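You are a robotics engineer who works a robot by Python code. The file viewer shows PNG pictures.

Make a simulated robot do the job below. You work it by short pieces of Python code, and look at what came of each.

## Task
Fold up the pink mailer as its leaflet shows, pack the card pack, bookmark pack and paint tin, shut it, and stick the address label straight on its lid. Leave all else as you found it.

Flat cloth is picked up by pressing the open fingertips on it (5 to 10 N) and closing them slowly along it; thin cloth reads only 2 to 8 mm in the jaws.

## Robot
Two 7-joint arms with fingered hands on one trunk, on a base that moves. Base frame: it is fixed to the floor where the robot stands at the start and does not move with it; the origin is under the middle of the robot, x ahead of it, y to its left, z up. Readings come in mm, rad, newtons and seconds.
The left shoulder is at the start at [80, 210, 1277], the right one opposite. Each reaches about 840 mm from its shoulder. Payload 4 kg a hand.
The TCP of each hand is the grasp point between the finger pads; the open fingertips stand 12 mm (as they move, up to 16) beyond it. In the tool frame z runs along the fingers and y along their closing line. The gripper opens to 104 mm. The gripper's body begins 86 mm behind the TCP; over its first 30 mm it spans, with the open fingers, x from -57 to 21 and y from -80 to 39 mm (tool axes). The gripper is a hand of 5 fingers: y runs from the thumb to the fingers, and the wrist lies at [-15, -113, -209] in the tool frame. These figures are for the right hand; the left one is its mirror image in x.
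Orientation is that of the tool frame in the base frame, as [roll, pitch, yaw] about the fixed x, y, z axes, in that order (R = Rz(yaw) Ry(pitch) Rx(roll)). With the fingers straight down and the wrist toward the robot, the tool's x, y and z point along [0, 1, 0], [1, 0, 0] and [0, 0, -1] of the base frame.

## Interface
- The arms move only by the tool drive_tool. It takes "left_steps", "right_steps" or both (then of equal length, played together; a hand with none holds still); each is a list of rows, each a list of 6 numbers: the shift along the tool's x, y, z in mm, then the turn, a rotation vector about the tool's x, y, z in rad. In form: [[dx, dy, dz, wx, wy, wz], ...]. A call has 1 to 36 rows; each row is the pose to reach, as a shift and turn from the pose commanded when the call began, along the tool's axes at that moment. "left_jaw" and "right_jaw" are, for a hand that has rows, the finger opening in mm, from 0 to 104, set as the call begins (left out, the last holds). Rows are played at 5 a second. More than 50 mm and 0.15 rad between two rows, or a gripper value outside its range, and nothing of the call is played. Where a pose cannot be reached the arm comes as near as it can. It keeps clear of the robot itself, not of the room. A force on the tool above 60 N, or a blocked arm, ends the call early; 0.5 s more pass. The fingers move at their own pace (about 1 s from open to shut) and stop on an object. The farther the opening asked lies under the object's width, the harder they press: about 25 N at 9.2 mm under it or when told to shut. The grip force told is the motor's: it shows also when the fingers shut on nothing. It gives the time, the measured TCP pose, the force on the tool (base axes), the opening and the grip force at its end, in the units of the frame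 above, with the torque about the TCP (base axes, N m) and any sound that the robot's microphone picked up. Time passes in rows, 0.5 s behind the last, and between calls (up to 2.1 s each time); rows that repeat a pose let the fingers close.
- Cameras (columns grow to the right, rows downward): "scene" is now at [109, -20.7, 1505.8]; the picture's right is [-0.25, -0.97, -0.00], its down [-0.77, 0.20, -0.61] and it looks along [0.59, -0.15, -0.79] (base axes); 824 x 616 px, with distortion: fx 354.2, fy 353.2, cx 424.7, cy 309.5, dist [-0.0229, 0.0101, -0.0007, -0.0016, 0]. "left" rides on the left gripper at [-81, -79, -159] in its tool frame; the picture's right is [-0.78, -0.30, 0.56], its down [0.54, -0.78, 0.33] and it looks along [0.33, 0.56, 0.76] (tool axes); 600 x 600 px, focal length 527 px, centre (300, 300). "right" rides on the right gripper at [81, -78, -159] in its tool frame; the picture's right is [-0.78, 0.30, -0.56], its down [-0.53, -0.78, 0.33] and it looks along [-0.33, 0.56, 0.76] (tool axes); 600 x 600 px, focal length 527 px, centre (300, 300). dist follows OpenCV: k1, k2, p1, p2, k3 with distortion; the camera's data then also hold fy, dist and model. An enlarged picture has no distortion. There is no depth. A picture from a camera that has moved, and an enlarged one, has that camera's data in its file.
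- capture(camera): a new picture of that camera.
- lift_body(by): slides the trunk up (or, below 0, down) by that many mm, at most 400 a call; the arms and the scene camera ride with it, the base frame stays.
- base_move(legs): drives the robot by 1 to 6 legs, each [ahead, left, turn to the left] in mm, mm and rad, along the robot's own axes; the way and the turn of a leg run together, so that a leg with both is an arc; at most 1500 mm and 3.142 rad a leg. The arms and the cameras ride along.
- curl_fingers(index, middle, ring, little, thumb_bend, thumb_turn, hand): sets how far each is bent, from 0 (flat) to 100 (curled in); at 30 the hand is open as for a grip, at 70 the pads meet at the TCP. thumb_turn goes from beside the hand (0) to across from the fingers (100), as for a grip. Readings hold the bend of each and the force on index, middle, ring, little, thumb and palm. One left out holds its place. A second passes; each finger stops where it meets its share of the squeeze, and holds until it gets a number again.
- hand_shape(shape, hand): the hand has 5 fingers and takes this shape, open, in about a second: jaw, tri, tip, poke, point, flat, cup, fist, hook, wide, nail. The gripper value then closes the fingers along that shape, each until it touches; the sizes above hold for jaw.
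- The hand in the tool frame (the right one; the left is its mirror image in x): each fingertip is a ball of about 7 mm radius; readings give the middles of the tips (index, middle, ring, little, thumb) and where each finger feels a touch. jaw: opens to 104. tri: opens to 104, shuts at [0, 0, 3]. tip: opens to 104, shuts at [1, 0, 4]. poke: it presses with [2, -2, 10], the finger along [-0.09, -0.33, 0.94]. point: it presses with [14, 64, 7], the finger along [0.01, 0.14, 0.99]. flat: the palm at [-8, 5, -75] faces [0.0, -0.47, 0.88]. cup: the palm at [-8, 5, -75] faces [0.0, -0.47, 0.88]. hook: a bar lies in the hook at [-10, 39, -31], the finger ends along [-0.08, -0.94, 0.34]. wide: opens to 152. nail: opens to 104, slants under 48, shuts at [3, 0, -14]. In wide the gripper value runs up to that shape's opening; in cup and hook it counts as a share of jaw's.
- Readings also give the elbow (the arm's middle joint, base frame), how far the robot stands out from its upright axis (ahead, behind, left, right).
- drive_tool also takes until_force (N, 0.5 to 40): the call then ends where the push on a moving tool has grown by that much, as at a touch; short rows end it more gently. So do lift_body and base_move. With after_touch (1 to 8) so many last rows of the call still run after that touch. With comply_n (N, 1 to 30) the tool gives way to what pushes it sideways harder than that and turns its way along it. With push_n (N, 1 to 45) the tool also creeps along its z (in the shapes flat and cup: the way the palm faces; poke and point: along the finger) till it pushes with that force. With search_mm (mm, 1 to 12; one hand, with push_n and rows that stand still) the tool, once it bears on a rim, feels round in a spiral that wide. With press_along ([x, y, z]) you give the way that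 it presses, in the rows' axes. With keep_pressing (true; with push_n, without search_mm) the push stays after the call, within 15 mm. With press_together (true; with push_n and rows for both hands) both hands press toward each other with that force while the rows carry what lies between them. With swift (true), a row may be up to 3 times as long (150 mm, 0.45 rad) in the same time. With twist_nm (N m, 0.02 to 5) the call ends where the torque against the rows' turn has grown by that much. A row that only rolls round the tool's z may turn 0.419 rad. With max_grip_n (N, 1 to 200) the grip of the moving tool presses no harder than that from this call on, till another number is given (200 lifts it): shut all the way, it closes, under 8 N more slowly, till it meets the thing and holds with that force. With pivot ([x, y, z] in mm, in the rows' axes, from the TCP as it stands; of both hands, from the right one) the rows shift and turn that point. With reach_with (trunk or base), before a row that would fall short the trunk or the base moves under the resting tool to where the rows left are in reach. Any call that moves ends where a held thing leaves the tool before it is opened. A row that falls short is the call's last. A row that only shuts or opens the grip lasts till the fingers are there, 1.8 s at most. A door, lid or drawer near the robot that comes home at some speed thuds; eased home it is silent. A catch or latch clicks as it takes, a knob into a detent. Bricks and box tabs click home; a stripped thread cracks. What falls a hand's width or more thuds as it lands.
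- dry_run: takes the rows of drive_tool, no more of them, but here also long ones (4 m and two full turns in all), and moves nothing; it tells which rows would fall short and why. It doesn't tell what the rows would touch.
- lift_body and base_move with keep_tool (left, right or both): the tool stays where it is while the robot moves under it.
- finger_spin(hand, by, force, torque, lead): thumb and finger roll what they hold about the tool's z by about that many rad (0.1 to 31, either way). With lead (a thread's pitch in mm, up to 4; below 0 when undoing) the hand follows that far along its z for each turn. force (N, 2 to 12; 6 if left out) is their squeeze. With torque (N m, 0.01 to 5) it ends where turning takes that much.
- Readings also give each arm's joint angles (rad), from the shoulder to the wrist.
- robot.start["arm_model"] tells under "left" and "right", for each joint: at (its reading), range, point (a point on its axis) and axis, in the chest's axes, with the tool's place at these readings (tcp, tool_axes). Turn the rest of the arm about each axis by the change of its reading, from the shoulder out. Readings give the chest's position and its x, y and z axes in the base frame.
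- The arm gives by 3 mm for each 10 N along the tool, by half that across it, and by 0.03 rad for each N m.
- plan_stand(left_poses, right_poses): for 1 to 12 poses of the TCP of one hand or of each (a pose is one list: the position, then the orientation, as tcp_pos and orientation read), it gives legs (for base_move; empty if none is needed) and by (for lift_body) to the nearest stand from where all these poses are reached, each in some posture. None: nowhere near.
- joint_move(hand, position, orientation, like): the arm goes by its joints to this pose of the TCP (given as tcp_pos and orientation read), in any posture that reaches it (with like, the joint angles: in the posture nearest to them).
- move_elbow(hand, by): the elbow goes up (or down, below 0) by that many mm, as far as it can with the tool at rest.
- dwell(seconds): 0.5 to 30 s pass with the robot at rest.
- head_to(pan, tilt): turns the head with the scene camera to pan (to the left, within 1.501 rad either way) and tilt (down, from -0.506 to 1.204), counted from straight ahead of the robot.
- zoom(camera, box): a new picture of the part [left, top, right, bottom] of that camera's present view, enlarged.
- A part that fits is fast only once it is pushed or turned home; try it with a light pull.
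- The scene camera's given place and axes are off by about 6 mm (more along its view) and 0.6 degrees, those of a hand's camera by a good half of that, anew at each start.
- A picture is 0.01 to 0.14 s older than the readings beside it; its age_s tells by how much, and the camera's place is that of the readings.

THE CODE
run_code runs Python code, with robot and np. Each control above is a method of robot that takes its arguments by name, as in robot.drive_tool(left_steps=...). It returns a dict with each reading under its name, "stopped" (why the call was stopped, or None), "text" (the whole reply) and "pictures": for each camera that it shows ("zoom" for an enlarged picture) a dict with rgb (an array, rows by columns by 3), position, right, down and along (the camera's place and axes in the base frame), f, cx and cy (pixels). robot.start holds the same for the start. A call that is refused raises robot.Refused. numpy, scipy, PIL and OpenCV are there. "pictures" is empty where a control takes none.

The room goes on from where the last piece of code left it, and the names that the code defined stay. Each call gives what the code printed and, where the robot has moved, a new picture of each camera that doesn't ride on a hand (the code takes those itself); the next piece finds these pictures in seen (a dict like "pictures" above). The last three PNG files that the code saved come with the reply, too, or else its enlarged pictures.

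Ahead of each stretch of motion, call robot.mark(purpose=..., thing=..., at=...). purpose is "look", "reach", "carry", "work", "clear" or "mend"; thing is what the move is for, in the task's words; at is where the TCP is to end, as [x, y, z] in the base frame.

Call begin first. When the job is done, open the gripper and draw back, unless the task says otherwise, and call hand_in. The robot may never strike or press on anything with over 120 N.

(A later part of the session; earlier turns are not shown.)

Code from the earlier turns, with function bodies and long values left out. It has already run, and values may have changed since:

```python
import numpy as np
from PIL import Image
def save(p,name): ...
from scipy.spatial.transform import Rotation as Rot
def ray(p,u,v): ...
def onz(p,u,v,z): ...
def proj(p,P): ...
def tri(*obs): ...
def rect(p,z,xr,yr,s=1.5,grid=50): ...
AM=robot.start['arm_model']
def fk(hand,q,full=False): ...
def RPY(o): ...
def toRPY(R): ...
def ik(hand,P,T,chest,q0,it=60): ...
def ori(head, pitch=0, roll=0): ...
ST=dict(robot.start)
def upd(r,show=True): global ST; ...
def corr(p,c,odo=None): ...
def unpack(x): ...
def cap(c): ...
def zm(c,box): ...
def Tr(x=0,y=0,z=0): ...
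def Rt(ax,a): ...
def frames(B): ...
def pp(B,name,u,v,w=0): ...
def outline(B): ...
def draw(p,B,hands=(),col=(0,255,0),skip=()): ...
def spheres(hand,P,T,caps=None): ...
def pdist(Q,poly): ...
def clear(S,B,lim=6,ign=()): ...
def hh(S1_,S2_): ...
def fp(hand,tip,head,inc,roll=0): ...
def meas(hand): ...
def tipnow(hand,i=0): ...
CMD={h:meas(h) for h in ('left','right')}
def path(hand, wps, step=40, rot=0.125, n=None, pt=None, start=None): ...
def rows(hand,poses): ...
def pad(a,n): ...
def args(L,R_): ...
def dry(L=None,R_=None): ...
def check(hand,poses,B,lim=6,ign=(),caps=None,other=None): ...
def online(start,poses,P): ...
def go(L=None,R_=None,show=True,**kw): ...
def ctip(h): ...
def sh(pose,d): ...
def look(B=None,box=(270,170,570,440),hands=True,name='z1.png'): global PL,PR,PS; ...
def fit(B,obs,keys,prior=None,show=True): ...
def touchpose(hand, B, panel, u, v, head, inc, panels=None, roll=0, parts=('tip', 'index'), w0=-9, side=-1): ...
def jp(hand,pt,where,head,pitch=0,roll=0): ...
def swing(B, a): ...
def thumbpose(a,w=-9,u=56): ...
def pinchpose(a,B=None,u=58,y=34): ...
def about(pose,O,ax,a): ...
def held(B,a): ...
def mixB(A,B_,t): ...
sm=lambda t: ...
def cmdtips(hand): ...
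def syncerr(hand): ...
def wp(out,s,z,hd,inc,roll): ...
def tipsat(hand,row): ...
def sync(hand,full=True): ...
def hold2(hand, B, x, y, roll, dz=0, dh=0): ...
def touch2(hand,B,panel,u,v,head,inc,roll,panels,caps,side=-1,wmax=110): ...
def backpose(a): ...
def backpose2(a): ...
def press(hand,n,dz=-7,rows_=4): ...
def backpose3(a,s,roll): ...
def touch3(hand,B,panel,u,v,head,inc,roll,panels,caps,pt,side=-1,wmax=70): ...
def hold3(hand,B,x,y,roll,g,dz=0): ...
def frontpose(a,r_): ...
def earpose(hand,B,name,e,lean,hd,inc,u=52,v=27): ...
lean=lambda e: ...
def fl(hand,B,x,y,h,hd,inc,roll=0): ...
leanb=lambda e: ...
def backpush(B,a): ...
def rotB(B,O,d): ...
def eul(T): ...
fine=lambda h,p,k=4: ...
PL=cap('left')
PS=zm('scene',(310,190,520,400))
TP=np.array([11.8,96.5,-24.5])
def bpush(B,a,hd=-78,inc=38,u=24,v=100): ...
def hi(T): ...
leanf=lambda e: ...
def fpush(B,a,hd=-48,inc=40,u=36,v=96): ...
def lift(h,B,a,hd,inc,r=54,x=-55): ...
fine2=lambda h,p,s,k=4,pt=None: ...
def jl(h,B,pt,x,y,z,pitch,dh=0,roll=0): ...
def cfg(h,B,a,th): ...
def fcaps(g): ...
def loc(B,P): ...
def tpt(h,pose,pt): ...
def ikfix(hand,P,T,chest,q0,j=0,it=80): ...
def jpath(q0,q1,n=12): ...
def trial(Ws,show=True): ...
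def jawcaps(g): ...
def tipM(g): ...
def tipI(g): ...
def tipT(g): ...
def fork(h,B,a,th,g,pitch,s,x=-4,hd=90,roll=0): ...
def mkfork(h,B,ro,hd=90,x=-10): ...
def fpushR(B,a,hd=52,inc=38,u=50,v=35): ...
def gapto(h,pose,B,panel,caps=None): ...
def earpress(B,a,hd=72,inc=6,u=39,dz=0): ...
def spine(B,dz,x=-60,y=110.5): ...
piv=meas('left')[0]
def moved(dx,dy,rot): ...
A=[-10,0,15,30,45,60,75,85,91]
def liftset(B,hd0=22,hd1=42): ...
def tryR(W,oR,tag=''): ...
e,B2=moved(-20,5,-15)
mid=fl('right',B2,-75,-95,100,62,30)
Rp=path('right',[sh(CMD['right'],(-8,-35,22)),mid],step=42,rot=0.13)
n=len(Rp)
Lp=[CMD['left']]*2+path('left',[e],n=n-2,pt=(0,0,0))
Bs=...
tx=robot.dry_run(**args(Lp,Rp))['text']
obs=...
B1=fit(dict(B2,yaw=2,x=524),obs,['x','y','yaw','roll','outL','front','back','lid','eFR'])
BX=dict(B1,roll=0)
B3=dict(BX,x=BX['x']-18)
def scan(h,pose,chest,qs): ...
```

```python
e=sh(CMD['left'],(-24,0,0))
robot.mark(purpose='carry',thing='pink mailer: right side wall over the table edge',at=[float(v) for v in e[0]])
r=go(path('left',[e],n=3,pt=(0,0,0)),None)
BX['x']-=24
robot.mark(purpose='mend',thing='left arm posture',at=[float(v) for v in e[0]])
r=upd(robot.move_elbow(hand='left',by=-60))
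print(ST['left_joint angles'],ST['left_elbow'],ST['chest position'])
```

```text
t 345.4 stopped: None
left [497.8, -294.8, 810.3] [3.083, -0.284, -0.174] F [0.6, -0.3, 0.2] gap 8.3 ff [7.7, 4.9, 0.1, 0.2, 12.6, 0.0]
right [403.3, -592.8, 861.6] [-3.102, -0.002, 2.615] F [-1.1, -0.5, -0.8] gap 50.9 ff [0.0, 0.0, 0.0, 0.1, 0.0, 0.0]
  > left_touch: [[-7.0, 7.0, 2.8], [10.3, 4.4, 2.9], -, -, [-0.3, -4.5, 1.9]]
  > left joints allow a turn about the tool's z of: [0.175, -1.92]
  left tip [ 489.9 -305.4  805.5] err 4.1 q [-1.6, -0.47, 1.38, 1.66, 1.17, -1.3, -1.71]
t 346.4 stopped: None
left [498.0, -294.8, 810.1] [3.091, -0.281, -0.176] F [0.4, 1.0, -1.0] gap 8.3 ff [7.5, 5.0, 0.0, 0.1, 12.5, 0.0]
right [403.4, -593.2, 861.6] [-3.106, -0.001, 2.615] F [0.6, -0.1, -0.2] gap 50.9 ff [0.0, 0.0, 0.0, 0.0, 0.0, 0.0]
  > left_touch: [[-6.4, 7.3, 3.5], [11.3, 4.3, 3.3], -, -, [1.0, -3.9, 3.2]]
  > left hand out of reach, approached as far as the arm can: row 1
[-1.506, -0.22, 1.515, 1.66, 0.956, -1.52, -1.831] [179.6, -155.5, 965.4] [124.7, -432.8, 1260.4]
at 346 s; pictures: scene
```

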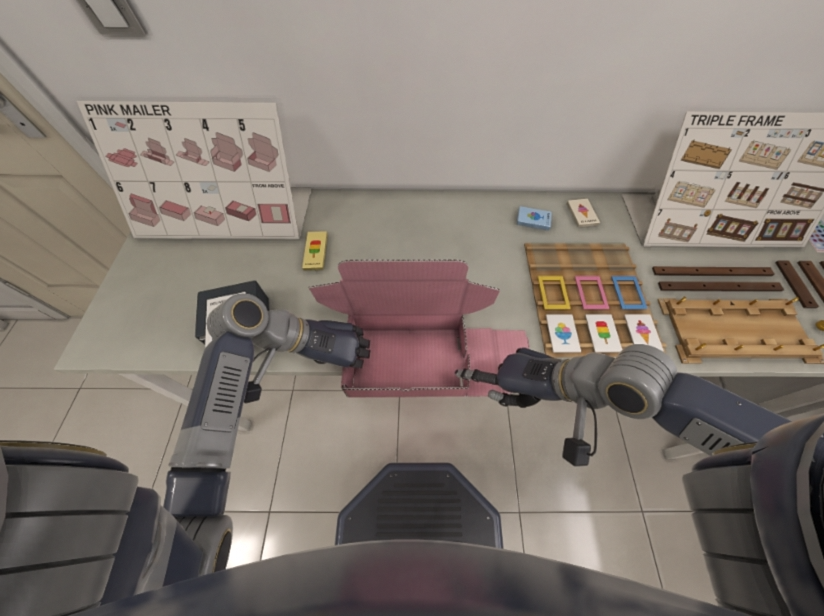

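```python
ch=np.array(ST['chest position']); q=np.array(ST['left_joint angles'])
P_,T_=fk('left',q); P_=P_+ch
for dx in (0,-20,-40):
    qq=q.copy(); print('dx',dx)
    for q1_ in np.arange(-1.5,1.01,0.3):
        qq[2]+=qq[0]-q1_; qq[0]=q1_
        qq,e=ikfix('left',P_+[dx,0,0],T_,ch,qq)
        el=fk('left',qq,True)[2][3]+ch
        print('  ',qq.round(2).tolist(),round(e,1),el.round())
```

```text
dx 0
   [-1.5, -0.19, 1.53, 1.66, 0.93, -1.54, -1.85] 0.0 [ 179. -165.  966.]
   [-1.2, 0.08, 1.48, 1.66, 0.67, -1.73, -2.03] 0.0 [ 192. -249.  961.]
   [-0.9, 0.02, 1.13, 1.66, 0.73, -1.7, -1.99] 0.0 [ 187. -232.  960.]
   [-0.6, 0.01, 0.82, 1.66, 0.74, -1.69, -1.98] 0.0 [ 187. -229.  960.]
   [-0.3, 0.01, 0.51, 1.66, 0.74, -1.69, -1.98] 0.0 [ 186. -227.  960.]
   [0.0, 0.01, 0.21, 1.66, 0.75, -1.69, -1.98] 0.0 [ 186. -226.  960.]
   [0.3, 0.01, -0.09, 1.66, 0.75, -1.68, -1.97] 0.0 [ 186. -225.  960.]
   [0.6, 0.01, -0.39, 1.66, 0.75, -1.68, -1.97] 0.0 [ 186. -224.  960.]
   [0.9, 0.01, -0.7, 1.66, 0.76, -1.68, -1.97] 0.0 [ 185. -223.  960.]
dx -20
   [-1.5, -0.54, 1.22, 1.72, 1.21, -1.23, -1.68] 0.0 [ 173.  -64. 1006.]
   [-1.2, -0.23, 1.22, 1.72, 0.95, -1.52, -1.84] 0.0 [ 158. -159.  970.]
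   [-0.9, -0.12, 1.03, 1.72, 0.85, -1.61, -1.92] 0.0 [ 161. -197.  964.]
   [-0.6, -0.08, 0.77, 1.72, 0.81, -1.65, -1.95] 0.0 [ 163. -212.  963.]
   [-0.3, -0.06, 0.5, 1.72, 0.78, -1.67, -1.97] 0.0 [ 165. -220.  962.]
   [0.0, -0.06, 0.21, 1.72, 0.76, -1.68, -1.98] 0.0 [ 166. -226.  962.]
   [0.3, -0.06, -0.07, 1.72, 0.75, -1.69, -1.99] 0.0 [ 167. -231.  962.]
   [0.6, -0.06, -0.36, 1.72, 0.73, -1.71, -2.01] 0.0 [ 168. -237.  962.]
   [0.9, -0.07, -0.64, 1.72, 0.71, -1.72, -2.02] 0.0 [ 170. -244.  962.]
dx -40
   [-1.5, -0.69, 1.07, 1.78, 1.3, -1.07, -1.63] 0.0 [ 171.  -24. 1036.]
   [-1.2, -0.4, 1.09, 1.78, 1.07, -1.38, -1.77] 0.0 [ 141. -112.  987.]
   [-0.9, -0.24, 0.95, 1.78, 0.94, -1.53, -1.86] 0.0 [ 138. -166.  972.]
   [-0.6, -0.17, 0.73, 1.78, 0.86, -1.6, -1.92] 0.0 [ 140. -195.  967.]
   [-0.3, -0.14, 0.48, 1.78, 0.81, -1.65, -1.96] 0.0 [ 143. -213.  966.]
   [0.0, -0.13, 0.22, 1.78, 0.78, -1.68, -1.99] 0.0 [ 145. -226.  965.]
   [0.3, -0.12, -0.05, 1.78, 0.74, -1.7, -2.02] 0.0 [ 148. -238.  965.]
   [0.6, -0.13, -0.32, 1.78, 0.71, -1.73, -2.05] 0.0 [ 151. -250.  965.]
   [0.9, -0.15, -0.58, 1.78, 0.66, -1.76, -2.08] 0.0 [ 156. -263.  966.]
at 346 s; pictures: none, as the robot has not moved
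```

```python
r=upd(robot.move_elbow(hand='left',by=-10),False)
print(r['text'].split('\n')[-1],ST['left_joint angles'],ST['left_elbow'],meas('left')[0])
dry([sh(CMD['left'],(k*17,0,0)) for k in range(1,11)],None)
dry([sh(CMD['left'],(0,0,k*20)) for k in range(1,5)]+[sh(CMD['left'],(k*34,0,80)) for k in range(1,6)],None)
```

```text
head pan, tilt: [0.002, 1.049] [-1.529, -0.084, 1.662, 1.658, 0.833, -1.627, -1.918] [181.9, -202.7, 960.2] [ 498.3 -294.7  809.9]
left hand would fall short: row 3, 4, 5, 6, 7, 8, 9, 10 (row 3: joint 1 at its end (1 is at the shoulder); short by 13.0 mm and 0.0 rad; another posture of the arm reaches the last pose; with reach_with the robot looks for a place from which the rows are in reach)
left fingertips at the last pose, as now bent (base frame): [[660.0, -303.0, 806.0], [678.0, -303.0, 811.0], [690.0, -307.0, 819.0], [702.0, -307.0, 834.0], [669.0, -285.0, 808.0]]
left hand would fall short: row 5, 6, 7, 8, 9 (row 5: joint 1 at its end (1 is at the shoulder); short by 9.0 mm and 0.0 rad; another posture of the arm reaches the last pose; with reach_with the robot looks for a place from which the rows are in reach)
left fingertips at the last pose, as now bent (base frame): [[660.0, -303.0, 886.0], [677.0, -303.0, 891.0], [690.0, -306.0, 899.0], [702.0, -307.0, 914.0], [669.0, -285.0, 887.0]]
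at 347 s; pictures: scene
```

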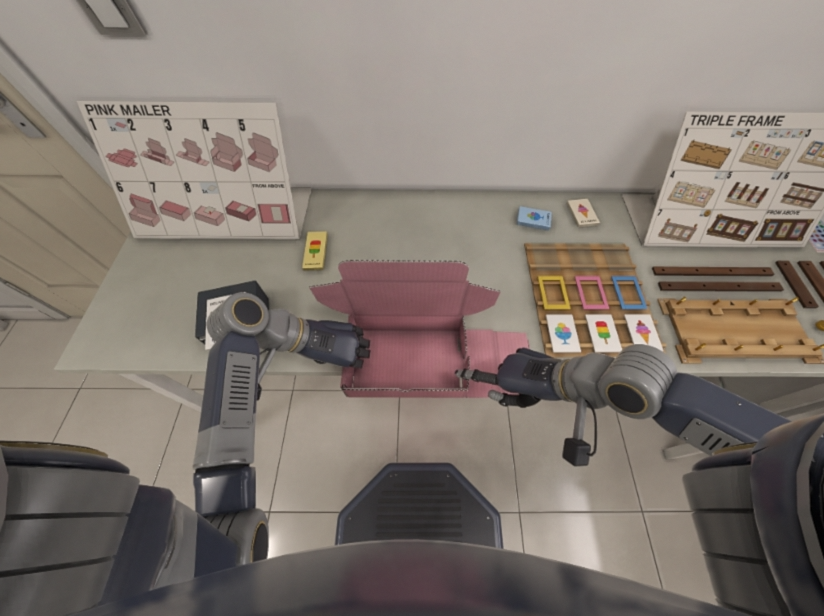

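```python
sync('left')
c=CMD['left']
Lp=[c,sh(c,(0,0,6)),sh(c,(-4,0,35)),sh(c,(-14,0,66)),sh(c,(-28,0,88))]
check('left',Lp,BX,lim=8,caps=jawcaps(40))
robot.mark(purpose='clear',thing='left side wall of the mailer',at=[float(v) for v in Lp[-1][0]])
r=go(Lp,None,left_jaw=44,max_grip_n=200)
print(ST['left_elbow'])
look(BX,(310,210,520,420))
Zr=zm('scene',(335,325,395,400)); save(Zr,'z3.png')
```

```text
sync left [0.9 0.1 2.5] 0.004
left 5 rows; near: {('fing', 'spL'): (5.3, 0), ('fing', 'inL'): (5.1, 0)} 
t 349.8 stopped: None
left [466.7, -291.6, 896.4] [3.09, -0.281, -0.176] F [-0.2, 0.6, 1.0] gap 41.3 ff [0.1, 0.1, 0.0, 0.0, 0.0, 0.0]
right [402.4, -591.7, 861.1] [-3.106, -0.001, 2.615] F [0.5, -0.3, 0.5] gap 50.9 ff [0.1, 0.0, 0.0, 0.0, 0.1, 0.0]
  > left joints allow a turn about the tool's z of: [0.349, -1.92]
  left tip [ 456.9 -319.2  892.3] err 3.0 q [-1.44, -0.24, 1.52, 1.97, 1.0, -1.74, -1.63]
[174.9, -153.4, 964.6]
at 350 s; pictures: scene, z1.png, z2.png, z3.png
```

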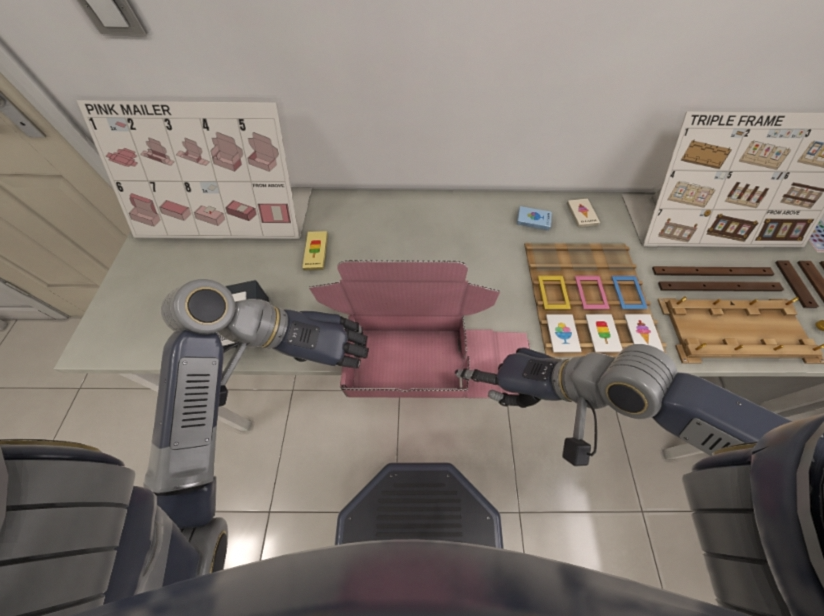

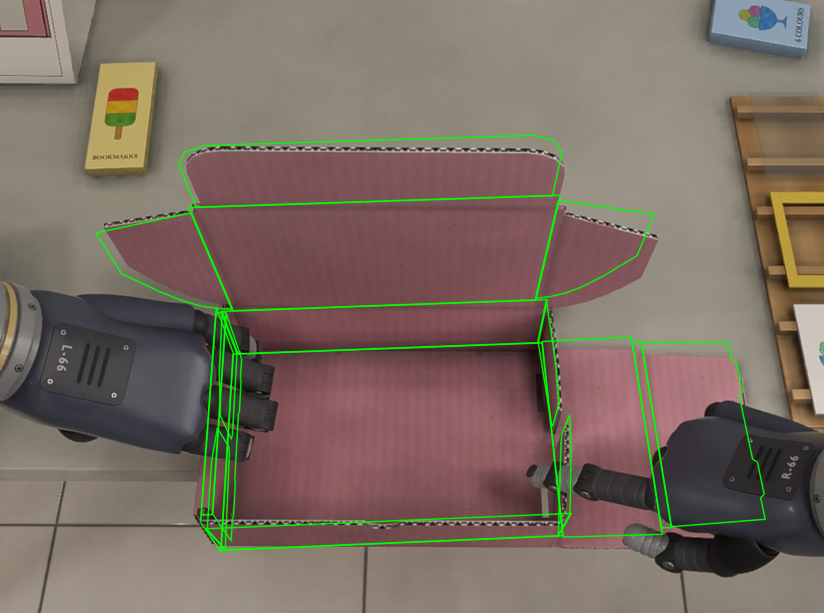

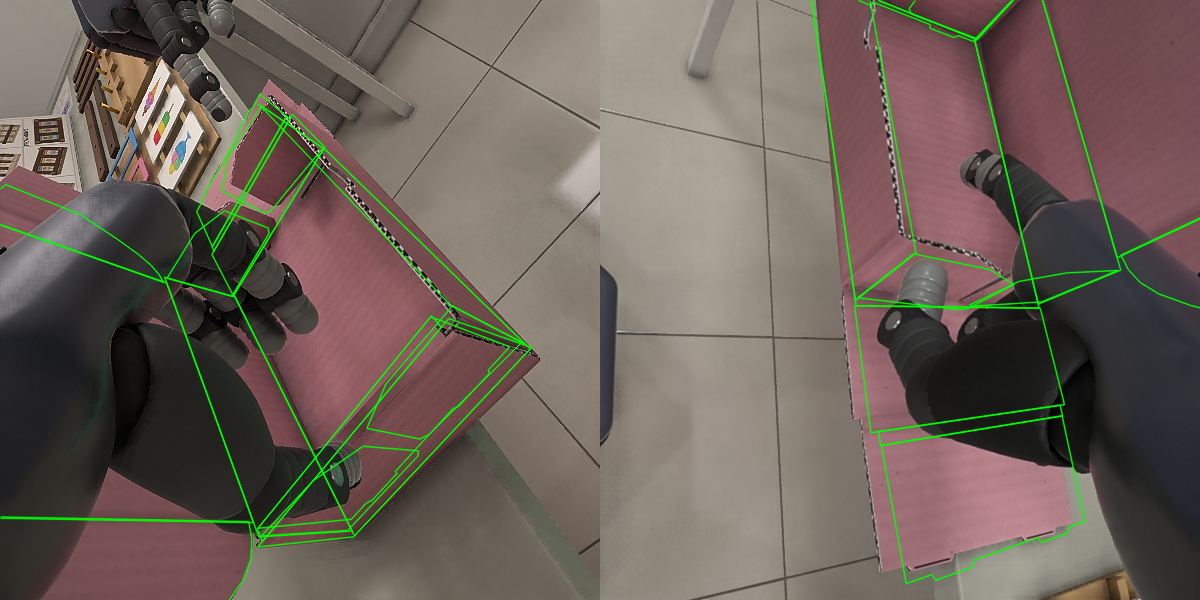

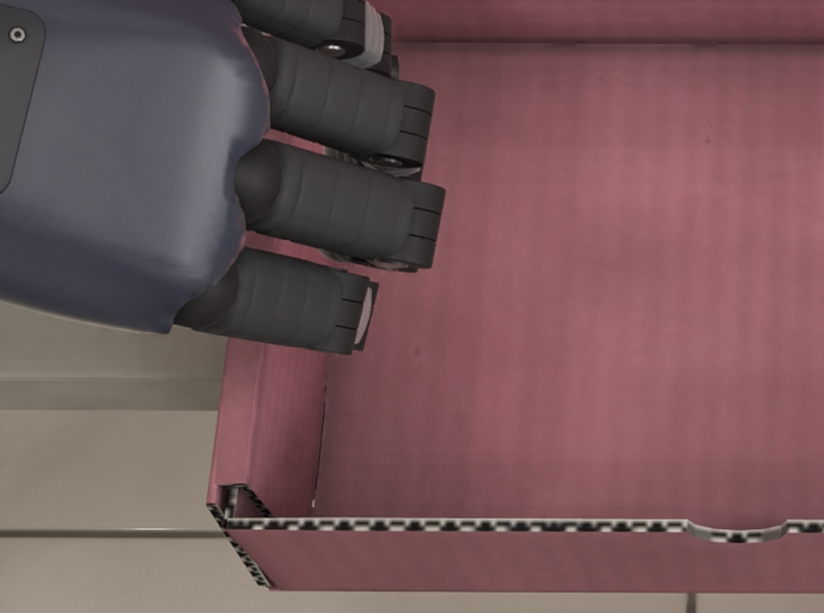

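```python
obs=[(PS,'lid',145,105,192,208),(PS,'lid',145,-105,561,206),(PS,'back',68,113,220,310),(PS,'back',68,-113,551,308),(PS,'floor',-74,116,221,549),(PS,'front',68,-113,203,522),(PS,'inR',65.5,68.5,730,356),(PS,'outR',68,76,634,348),(PS,'eFR',70,50,567,419),
(PL,'floor',-74,116,539,358),(PL,'front',68,-113,458,318),(PL,'outL',68,76,451,328),(PL,'front',68,113,270,94),(PR,'front',68,113,301,234),(PR,'inR',65.5,-68.5,280,571),(PR,'floor',-74,-116,246,285)]
B1=fit(dict(BX,yaw=0,x=501),obs,['x','y','yaw','outL','front','back','lid','eFR'])
BX=dict(B1,roll=0)
Image.fromarray(draw(PS,BX)).save('z1.png')
BACK=150
ch=np.array(ST['chest position'])-[BACK,0,0]; q0=np.array(ST['left_joint angles'])
hL=hold3('left',BX,14,4,9,72,dz=4); hovL=sh(hL,(-8,6,92))
for q1_ in (-0.3,0,0.3,0.6):
    q,e=ikfix('left',*hovL,ch,[q1_,0.6,-0.4,1.3,0.8,-1.6,-1.5]); J=jpath(q0,q,14); X=np.array([p for p,T in J]); m={}
    for p in J:
        for k,v in clear(spheres('left',*p,jawcaps(60)),BX,lim=40).items(): m[k[1]]=min(m.get(k[1],1e9),v)
    print(q.round(2).tolist(),round(e,1),X.min(0).round(),X.max(0).round(),m)
print(hovL[0],clear(spheres('left',*hL,jawcaps(72)),BX,lim=20))
```

```text
{'x': 502.8, 'y': -407.3, 'yaw': 0.6, 'outL': 91.2, 'front': 84.7, 'back': 91.2, 'lid': 4.5, 'eFR': 82.6} res [2.5 0.3 0.9 2.  5.4 4.8 0.8 0.7 4.2 1.8 0.6 0.1 3.4 2.6 3.8 6.1]
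[-0.3, 0.65, 0.45, 1.2, 0.41, -1.69, -1.62] 0.0 [ 314. -401.  843.] [ 514. -291.  898.] {'front': -1.0, 'lid': 3.5, 'flap': 7.5, 'spL': 29.1, 'inL': 29.5, 'wingL': 19.9, 'outL': 33.6}
[0.0, 0.62, -0.06, 1.2, 0.69, -1.6, -1.47] 0.0 [ 309. -433.  860.] [ 514. -291.  898.] {'front': 6.3, 'lid': 3.5, 'flap': 7.5, 'wingL': 19.9, 'outL': 33.6, 'spL': 29.1, 'inL': 29.5}
[0.3, 0.68, -0.58, 1.2, 0.96, -1.46, -1.34] 0.0 [ 306. -478.  877.] [ 514. -291.  919.] {'lid': 3.5, 'flap': 7.5, 'wingL': 19.9, 'outL': 33.6, 'spL': 29.1, 'inL': 29.5}
[0.6, 1.02, -1.4, 1.2, 1.54, -1.07, -1.21] 0.0 [ 307. -586.  889.] [ 514. -291. 1047.] {'lid': 3.5, 'flap': 7.5, 'wingR': 34.7, 'wingL': 19.9, 'outL': 33.6, 'spL': 29.1, 'inL': 29.5}
[ 513.8 -354.   888.9] {('tip', 'floor'): 3.7, ('fing', 'floor'): 18.2, ('ttip', 'floor'): 2.7, ('thumb', 'floor'): 19.8, ('tip', 'back'): 19.6, ('fing', 'back'): 19.8, ('lit', 'back'): 5.8, ('lit', 'lid'): 7.0, ('palm', 'lid'): 4.8, ('wrist', 'lid'): 13.6, ('ttip', 'eBL'): 13.2, ('thumb', 'eBL'): 11.2, ('thumb', 'eFL'): 15.9, ('palm', 'wingL'): 16.5, ('wrist', 'wingL'): 11.4, ('ttip', 'outL'): 16.1, ('thumb', 'outL'): 13.6, ('thumb', 'spL'): 6.7, ('ttip', 'inL'): 7.5, ('thumb', 'inL'): 5.0, ('tip', 'table'): 5.7, ('ttip', 'table'): 4.7}
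at 350 s; pictures: z1.png
```

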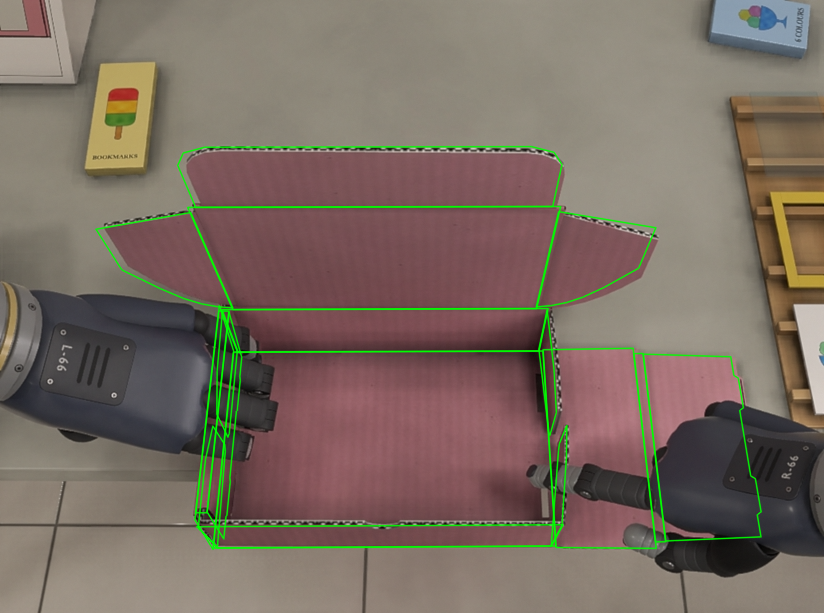

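```python
hL=hold3('left',BX,2,-3,13,72,dz=4)
print(hL[0],clear(spheres('left',*hL,jawcaps(72)),BX,lim=16))
Rn=spheres('right',*sh(meas('right'),(-BACK,0,0)))
for tgt in ((400,-335,915),(380,-320,915),(420,-340,925)):
  tp=(np.array(tgt,float),hL[1])
  for q1_ in (0,0.2,0.4):
    q,e=ikfix('left',*tp,ch,[q1_,0.4,-0.2,1.6,0.8,-1.8,-1.5]); J=jpath(q0,q,14); X=np.array([p for p,T in J]); m={}
    for p in J:
        for k,v in clear(spheres('left',*p,jawcaps(60)),BX,lim=60).items(): m[k[1]]=min(m.get(k[1],1e9),v)
    print(tgt,q.round(2).tolist(),round(e,1),X.min(0).round(),X.max(0).round(),m,min(hh(spheres('left',*p,jawcaps(60)),Rn)[0] for p in J))
```

```text
[ 509.7 -367.1  797.1] {('tip', 'floor'): 3.7, ('ttip', 'floor'): 2.7, ('thumb', 'spL'): 13.5, ('ttip', 'inL'): 14.4, ('thumb', 'inL'): 11.7, ('tip', 'table'): 5.7, ('ttip', 'table'): 4.7}
(400, -335, 915) [0.0, 0.26, 0.02, 1.79, 0.68, -1.77, -1.42] 0.0 [ 302. -365.  880.] [ 400. -291.  915.] {'front': 55.5, 'eFL': 57.6, 'outL': 57.0, 'spL': 58.1, 'inL': 59.3} 89
(400, -335, 915) [0.2, 0.26, -0.22, 1.78, 0.73, -1.73, -1.38] 0.0 [ 301. -374.  882.] [ 400. -291.  915.] {'front': 55.5, 'eFL': 57.6, 'outL': 57.0, 'spL': 58.1, 'inL': 59.3} 82
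(400, -335, 915) [0.4, 0.28, -0.46, 1.78, 0.78, -1.69, -1.34] 0.0 [ 300. -385.  884.] [ 400. -291.  919.] {'front': 55.5, 'eFL': 57.6, 'outL': 57.0, 'spL': 58.1, 'inL': 59.3} 77
(380, -320, 915) [0.0, 0.2, 0.07, 1.86, 0.69, -1.81, -1.46] 0.0 [ 301. -347.  882.] [ 380. -291.  915.] {} 102
(380, -320, 915) [0.2, 0.2, -0.15, 1.86, 0.73, -1.79, -1.43] 0.0 [ 299. -355.  883.] [ 380. -291.  915.] {} 96
(380, -320, 915) [0.4, 0.21, -0.38, 1.86, 0.77, -1.76, -1.4] 0.0 [ 297. -364.  884.] [ 380. -291.  916.] {} 90
(420, -340, 925) [0.0, 0.33, -0.0, 1.73, 0.69, -1.77, -1.4] 0.0 [ 304. -377.  881.] [ 420. -291.  925.] {'front': 56.4} 81
(420, -340, 925) [0.2, 0.34, -0.25, 1.73, 0.75, -1.73, -1.35] 0.0 [ 302. -389.  883.] [ 420. -291.  925.] {} 75
(420, -340, 925) [0.4, 0.37, -0.5, 1.73, 0.82, -1.67, -1.29] 0.0 [ 301. -402.  886.] [ 420. -291.  932.] {} 69
at 350 s; pictures: none, as the robot has not moved
```

```python
def rebase(Pb,hs=('left','right')):
    for h in hs:
        CMD[h]=meas(h); sync(h)
robot.mark(purpose='reach',thing='right side wall of the mailer',at=[float(v) for v in meas('right')[0]-[BACK,0,0]])
r=upd(robot.base_move(legs=[[-BACK,0,0]]))
tp=(np.array([400,-335,915.]),hL[1])
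if not r['stopped']:
    robot.mark(purpose='reach',thing='pink mailer (hold its floor)',at=[float(v) for v in hL[0]])
    r=upd(robot.joint_move(hand='left',position=tp[0].tolist(),orientation=Rot.from_matrix(tp[1]).as_euler('xyz').tolist(),like=[0.1,0.26,-0.1,1.79,0.7,-1.75,-1.4]))
    print(ST['left_joint angles'],ST['chest position'],ST['robot x, y, heading'])
CMD['left']=tp; sync('left'); CMD['right']=meas('right'); sync('right')
```

```text
t 351.6 stopped: None
left [316.7, -293.0, 898.0] [3.09, -0.284, -0.177] F [-0.5, -0.1, 1.0] gap 41.3 ff [0.0, 0.0, 0.0, 0.1, 0.1, 0.0]
right [252.5, -592.4, 861.6] [-3.106, 0.001, 2.615] F [0.1, 0.5, -0.7] gap 50.9 ff [0.0, 0.0, 0.0, 0.1, 0.0, 0.0]
t 354.9 stopped: None
left [400.2, -334.0, 915.8] [3.118, -0.223, 0.011] F [-0.2, -0.3, 0.9] gap 41.3 ff [0.0, 0.0, 0.1, 0.0, 0.1, 0.0]
right [253.6, -592.3, 860.6] [-3.106, -0.001, 2.615] F [-0.3, -0.6, -0.2] gap 50.9 ff [0.0, 0.0, 0.0, 0.1, 0.0, 0.0]
[0.052, 0.253, -0.045, 1.798, 0.698, -1.766, -1.407] [-23.2, -432.7, 1259.5] [-24.9, -433.1, 0.005]
sync left [ 0.   0.  -0.1] 0.000
sync right [-0.4 -0.5  0.3] 0.003
at 355 s; pictures: scene
```

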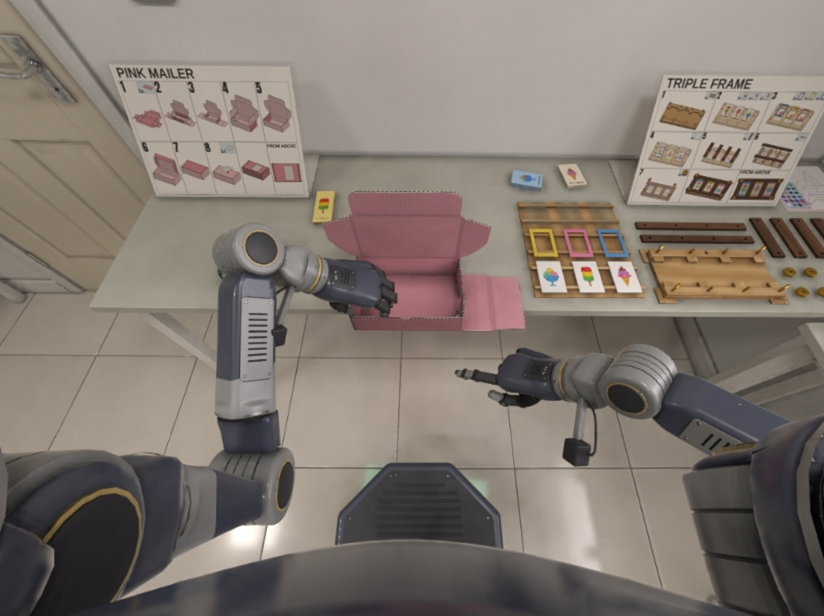

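```python
look(BX,(320,170,540,350),hands=False)
def liftset(B,hd0,hd1,x=-53): return [lift('right',B,a,np.interp(a,[0,90],[hd0,hd1]),np.interp(a,[0,90],[8,20]),r=52,x=x) for a in A]
oR=liftset(BX,38,48); u0=oR[0][0]
for a,o in zip(A,oR): print(a,np.round(o[0][0]+o[0][1]@TP),o[1],{k:v for k,v in clear(spheres('right',*o[0]),dict(BX,outR=a),lim=12).items() if k[1] not in('outR','spR','inR') or k[0] not in('tip','index')})
Lp=path('left',[sh(hL,(-55,12,108)),sh(hL,(-8,2,82)),sh(hL,(0,0,25)),hL],step=40,pt=(0,0,0))
Rp=path('right',[sh(u0,(-75,-15,22)),sh(u0,(-30,-8,0)),u0],step=40,n=len(Lp))
check('left',fine2('left',Lp,CMD['left'],pt=(0,0,0)),BX,lim=14,caps=jawcaps(72))
check('right',fine2('right',Rp,CMD['right']),BX,lim=14)
Rq=path('right',[o[0] for o in oR[1:]],step=11,start=Rp[-1])
print(len(Lp),len(Rp),len(Rq)); dry(Lp,Rp+Rq)
```

```text
-10 [ 451. -570.  747.] ('index', 'outR', [70.0, -77.0]) {}
0 [ 452. -576.  760.] ('index', 'outR', [73.0, -77.0]) {}
15 [ 452. -579.  779.] ('index', 'spR', [9.0, -76.0]) {}
30 [ 452. -575.  798.] ('index', 'spR', [5.0, -70.0]) {}
45 [ 451. -567.  813.] ('index', 'outR', [67.0, -64.0]) {}
60 [ 451. -557.  824.] ('tip', 'outR', [52.0, -53.0]) {}
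75 [ 451. -545.  831.] ('tip', 'outR', [52.0, -53.0]) {}
85 [ 451. -537.  834.] ('tip', 'outR', [52.0, -53.0]) {('tip', 'eFR'): 4.6}
91 [ 451. -531.  835.] ('tip', 'outR', [52.0, -53.0]) {('tip', 'eFR'): -0.8, ('index', 'eFR'): 10.0}
left 20 rows; near: {('ttip', 'inL'): (13.5, 13), ('thumb', 'inL'): (11.5, 15), ('thumb', 'spL'): (12.3, 15), ('tip', 'floor'): (3.7, 19), ('ttip', 'floor'): (2.7, 19), ('tip', 'table'): (5.7, 19), ('ttip', 'table'): (4.7, 19)} 
right 28 rows; near: {('index', 'outR'): (9.6, 27), ('index', 'spR'): (11.2, 27), ('index', 'inR'): (11.7, 27)} 
5 7 11
every row is in reach
left fingertips at the last pose, as now bent (base frame): [[505.0, -396.0, 793.0], [521.0, -396.0, 797.0], [536.0, -397.0, 804.0], [549.0, -397.0, 819.0], [510.0, -337.0, 793.0]]
right fingertips at the last pose, as now bent (base frame): [[451.0, -531.0, 834.0], [395.0, -626.0, 853.0], [406.0, -638.0, 858.0], [414.0, -647.0, 862.0], [403.0, -576.0, 828.0]]
at 355 s; pictures: scene, z1.png
```

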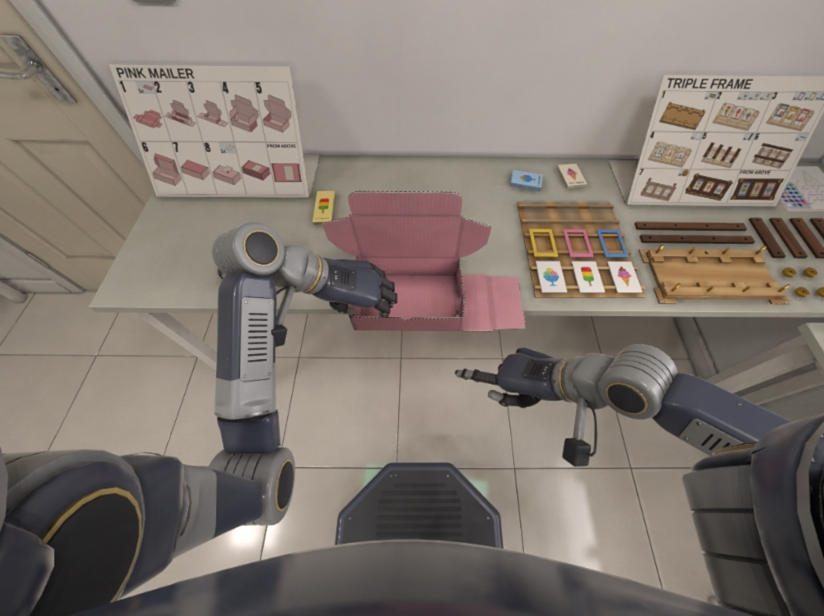

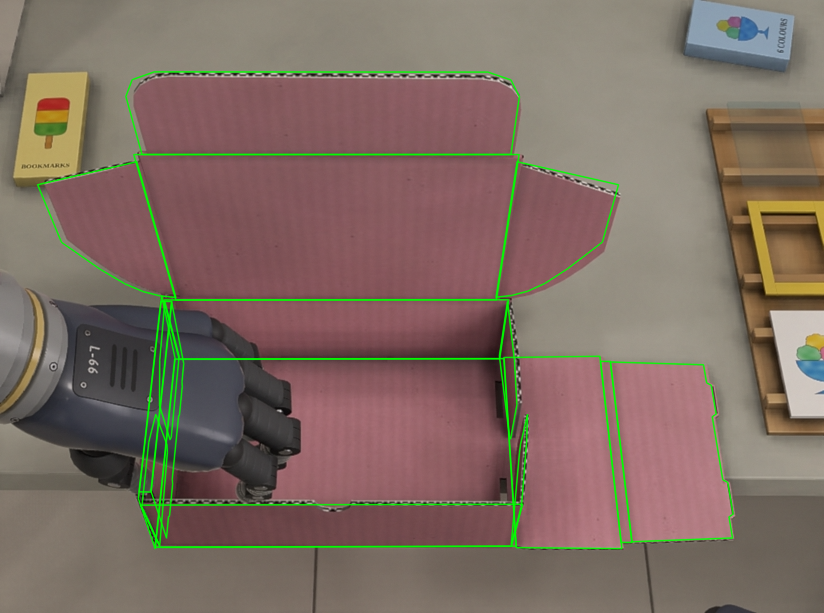

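```python
oR=[lift('right',BX,a,np.interp(a,[0,90],[38,48]),np.interp(a,[0,90],[8,20]),r=np.interp(a,[0,60],[42,52]),x=-53) for a in A]; u0=oR[0][0]
Rp=path('right',[sh(u0,(-75,-15,22)),sh(u0,(-30,-8,0)),u0],step=40)
Lp=path('left',[sh(hL,(-55,12,108)),sh(hL,(-8,2,82)),sh(hL,(0,0,25)),hL],step=40,pt=(0,0,0),n=len(Rp))
robot.mark(purpose='reach',thing='right side wall of the mailer',at=[float(v) for v in u0[0]])
r=go(Lp,Rp,left_jaw=72,max_grip_n=200)
if not r['stopped']:
    robot.mark(purpose='work',thing='pink mailer: hold floor down',at=[float(v) for v in hL[0]])
    r=press('left',20)
print(ST['right_fingertips'][0])
Rq=path('right',[o[0] for o in oR[1:]],step=11); dry(None,Rq)
look(BX,(320,170,540,350))
```

```text
t 357.6 stopped: None
left [512.8, -365.8, 797.8] [3.116, -0.223, 0.011] F [0.1, -0.2, -0.3] gap 72.6 ff [0.0, 0.0, 0.1, 0.1, 0.1, 0.0]
right [396.6, -619.6, 689.5] [2.793, -0.002, 2.243] F [-0.3, -0.3, 0.3] gap 50.9 ff [0.0, 0.0, 0.1, 0.1, 0.0, 0.1]
  > left joints allow a turn about the tool's z of: [1.745, -4.189]
  > right joints allow a turn about the tool's z of: [0.349, -4.363]
  left tip [ 507.9 -408.8  793.7] err 3.4 q [0.01, 0.49, -0.12, 1.07, 0.72, -1.32, -1.63]
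  right tip [ 453.7 -559.1  745.2] err 2.8 q [1.58, 0.63, -2.23, 1.2, 2.45, -0.31, -2.02]
t 358.9 stopped: None
left [512.4, -366.7, 795.0] [3.121, -0.232, 0.011] F [-4.2, -0.5, 21.2] gap 71.2 ff [6.5, 0.1, 0.0, 0.0, 15.1, 0.1]
right [394.9, -619.3, 689.3] [2.793, 0.0, 2.242] F [0.4, 0.3, 0.5] gap 50.9 ff [0.0, 0.0, 0.0, 0.0, 0.0, 0.0]
  > left_mean force: [-4.93, -0.04, 21.69]
  > left_still pressing with: 20
  > left_touch: [[-8.4, 47.7, 11.1], -, -, -, [-4.1, -50.7, 11.4]]
  > right_mean force: [-0.07, -0.16, -0.03]
  > left joints allow a turn about the tool's z of: [1.745, -4.014]
  left tip [ 507.6 -409.7  790.7] err 5.6 q [0.01, 0.5, -0.12, 1.05, 0.72, -1.3, -1.64]
[11.9, 96.4, -24.2]
every row is in reach
right fingertips at the last pose, as now bent (base frame): [[451.0, -531.0, 834.0], [395.0, -626.0, 853.0], [406.0, -638.0, 858.0], [414.0, -647.0, 862.0], [403.0, -576.0, 828.0]]
at 359 s; pictures: scene, z1.png, z2.png
```

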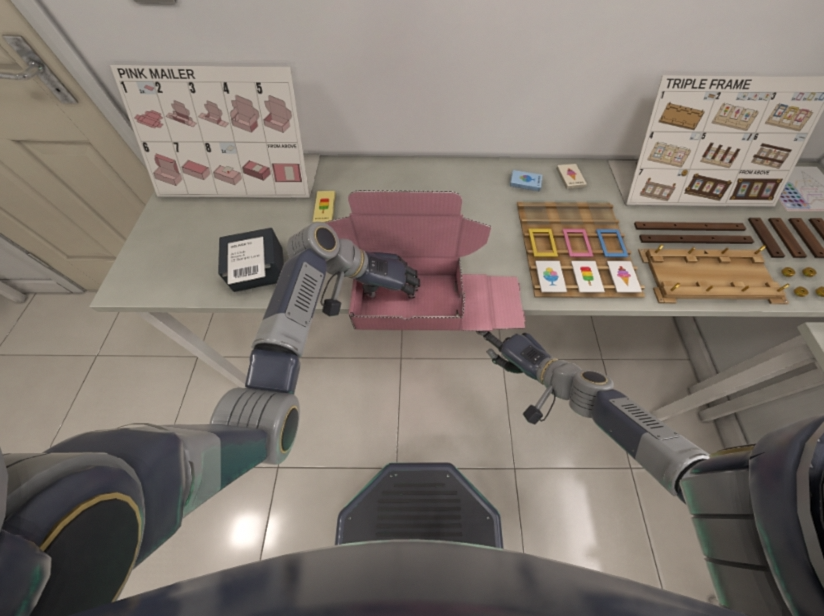

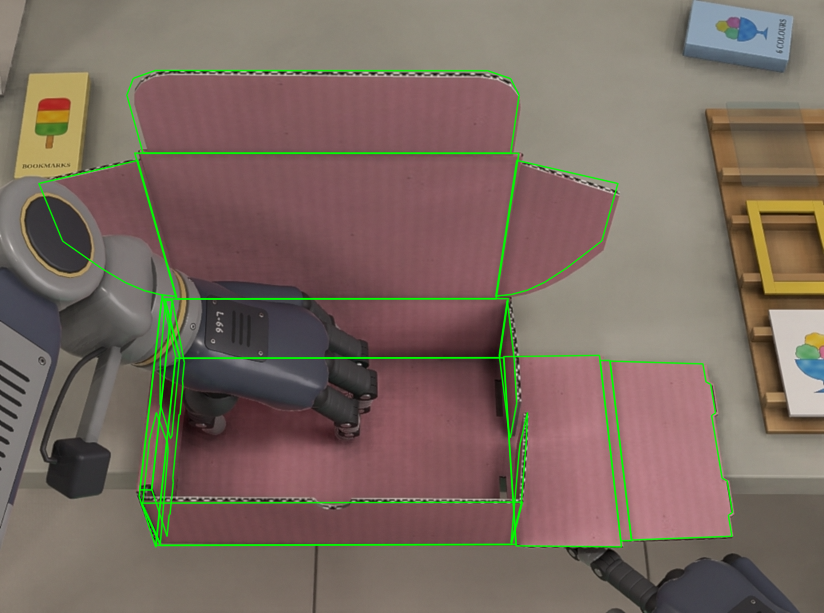

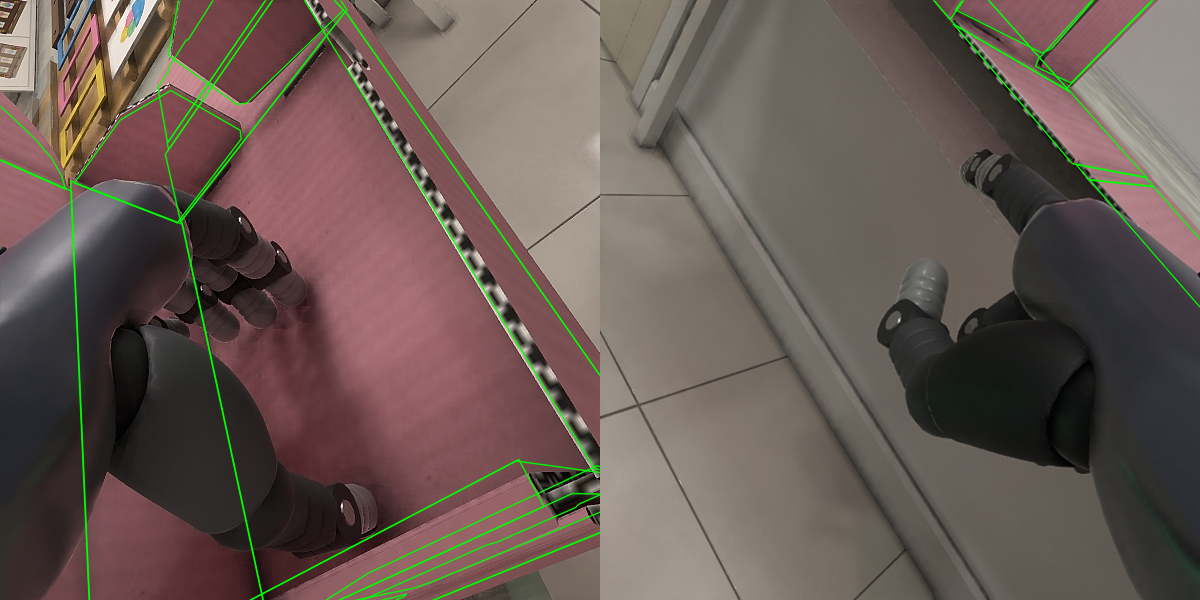

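```python
robot.mark(purpose='work',thing='right side wall: fold up',at=[float(v) for v in Rq[-1][0]])
r=go(None,Rq)
print(ST['right_fingertips'][0])
look(dict(BX,outR=90,eFR=90,eBR=90),(320,170,540,350))
```

```text
t 361.6 stopped: None
left [514.2, -367.1, 795.1] [3.117, -0.232, 0.012] F [-1.5, 4.0, 17.9] gap 71.1 ff [10.0, 0.0, 0.0, 0.0, 7.7, 0.0]
right [397.9, -611.3, 797.4] [3.001, 0.0, 2.412] F [-0.9, -6.8, 0.0] gap 47.0 ff [5.8, 0.0, 0.0, 0.0, 0.1, 0.0]
  > left_still pressing with: 20
  > left_touch: [[-9.2, 44.0, 11.3], -, -, -, [-1.3, -53.0, 10.1]]
  > right_touch: [[15.5, 98.9, -17.4], -, -, -, -]
  > right joints allow a turn about the tool's z of: [0.524, -2.967]
  right tip [ 449.4 -538.7  829.2] err 3.3 q [1.05, 1.31, -2.42, 1.62, 2.47, 0.02, -1.31]
[10.0, 92.1, -19.1]
at 362 s; pictures: scene, z1.png, z2.png
```

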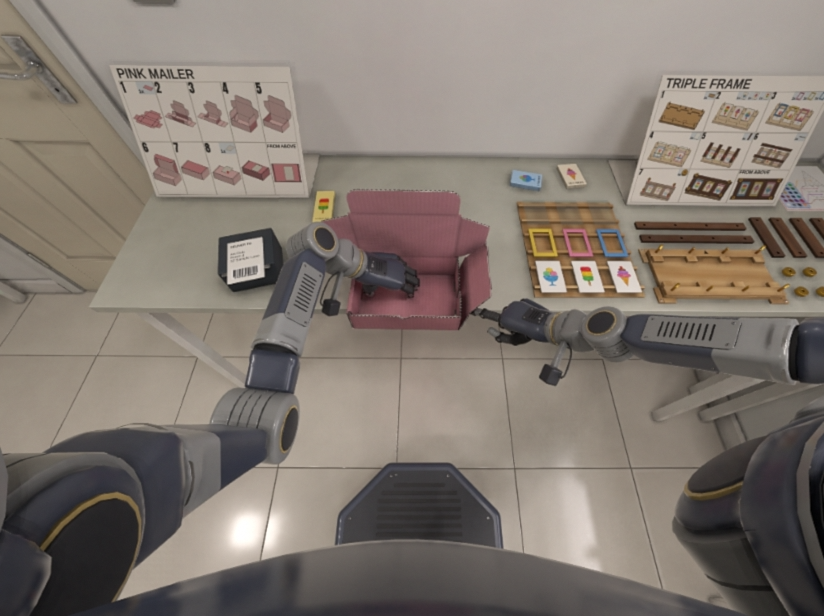

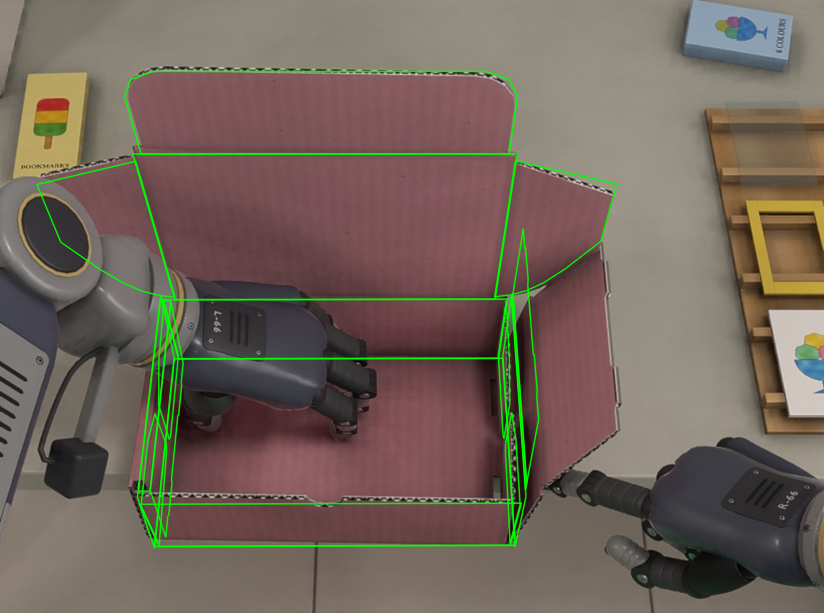

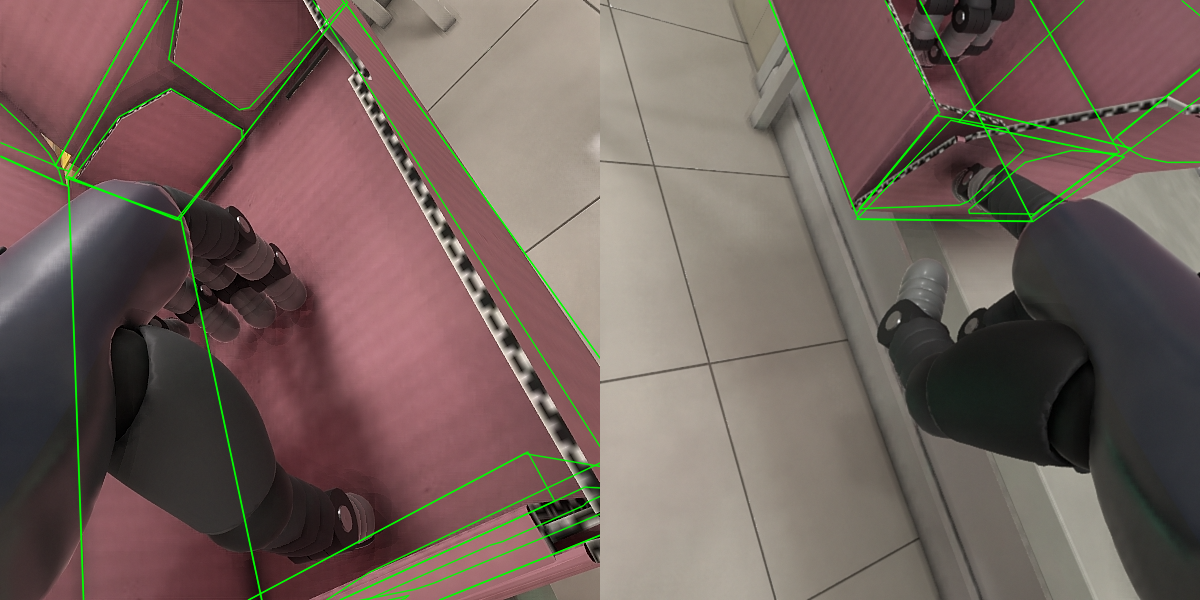

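```python
Z=zm('scene',(450,215,510,300)); save(Z,'z1.png')
obs=[(PS,'inR',65.5,-68.5,619,430),(PS,'inR',65.5,68.5,603,243),(PS,'outR',68,-76,545,488),(PS,'lid',145,105,134,148),(PS,'lid',145,-105,518,155),(PS,'wingR',59.5,119,615,194),(PS,'front',68,-113,141,494),(PS,'front',68,113,521,501),(PS,'floor',-74,-116,513,543),(PS,'floor',-74,116,152,540),
(PR,'outR',68,-76,358,141),(PR,'floor',-74,-116,256,205),(PR,'front',68,113,339,104),(PR,'inR',65.5,-68.5,568,101)]
B1=fit(dict(BX,outR=75,spR=-10),obs,['x','y','yaw','outR','spR','front','back','lid','wingR'])
Image.fromarray(draw(PS,B1)).save('z2.png')
```

```text
{'x': 505.4, 'y': -406.5, 'yaw': -0.7, 'outR': 79.7, 'spR': -19.2, 'front': 85.8, 'back': 81.7, 'lid': 18.0, 'wingR': 6.8} res [0.7 1.5 6.  0.9 0.3 1.  2.7 2.4 1.8 0.5 0.8 4.6 1.4 1.8]
at 362 s; pictures: z1.png, z2.png
```

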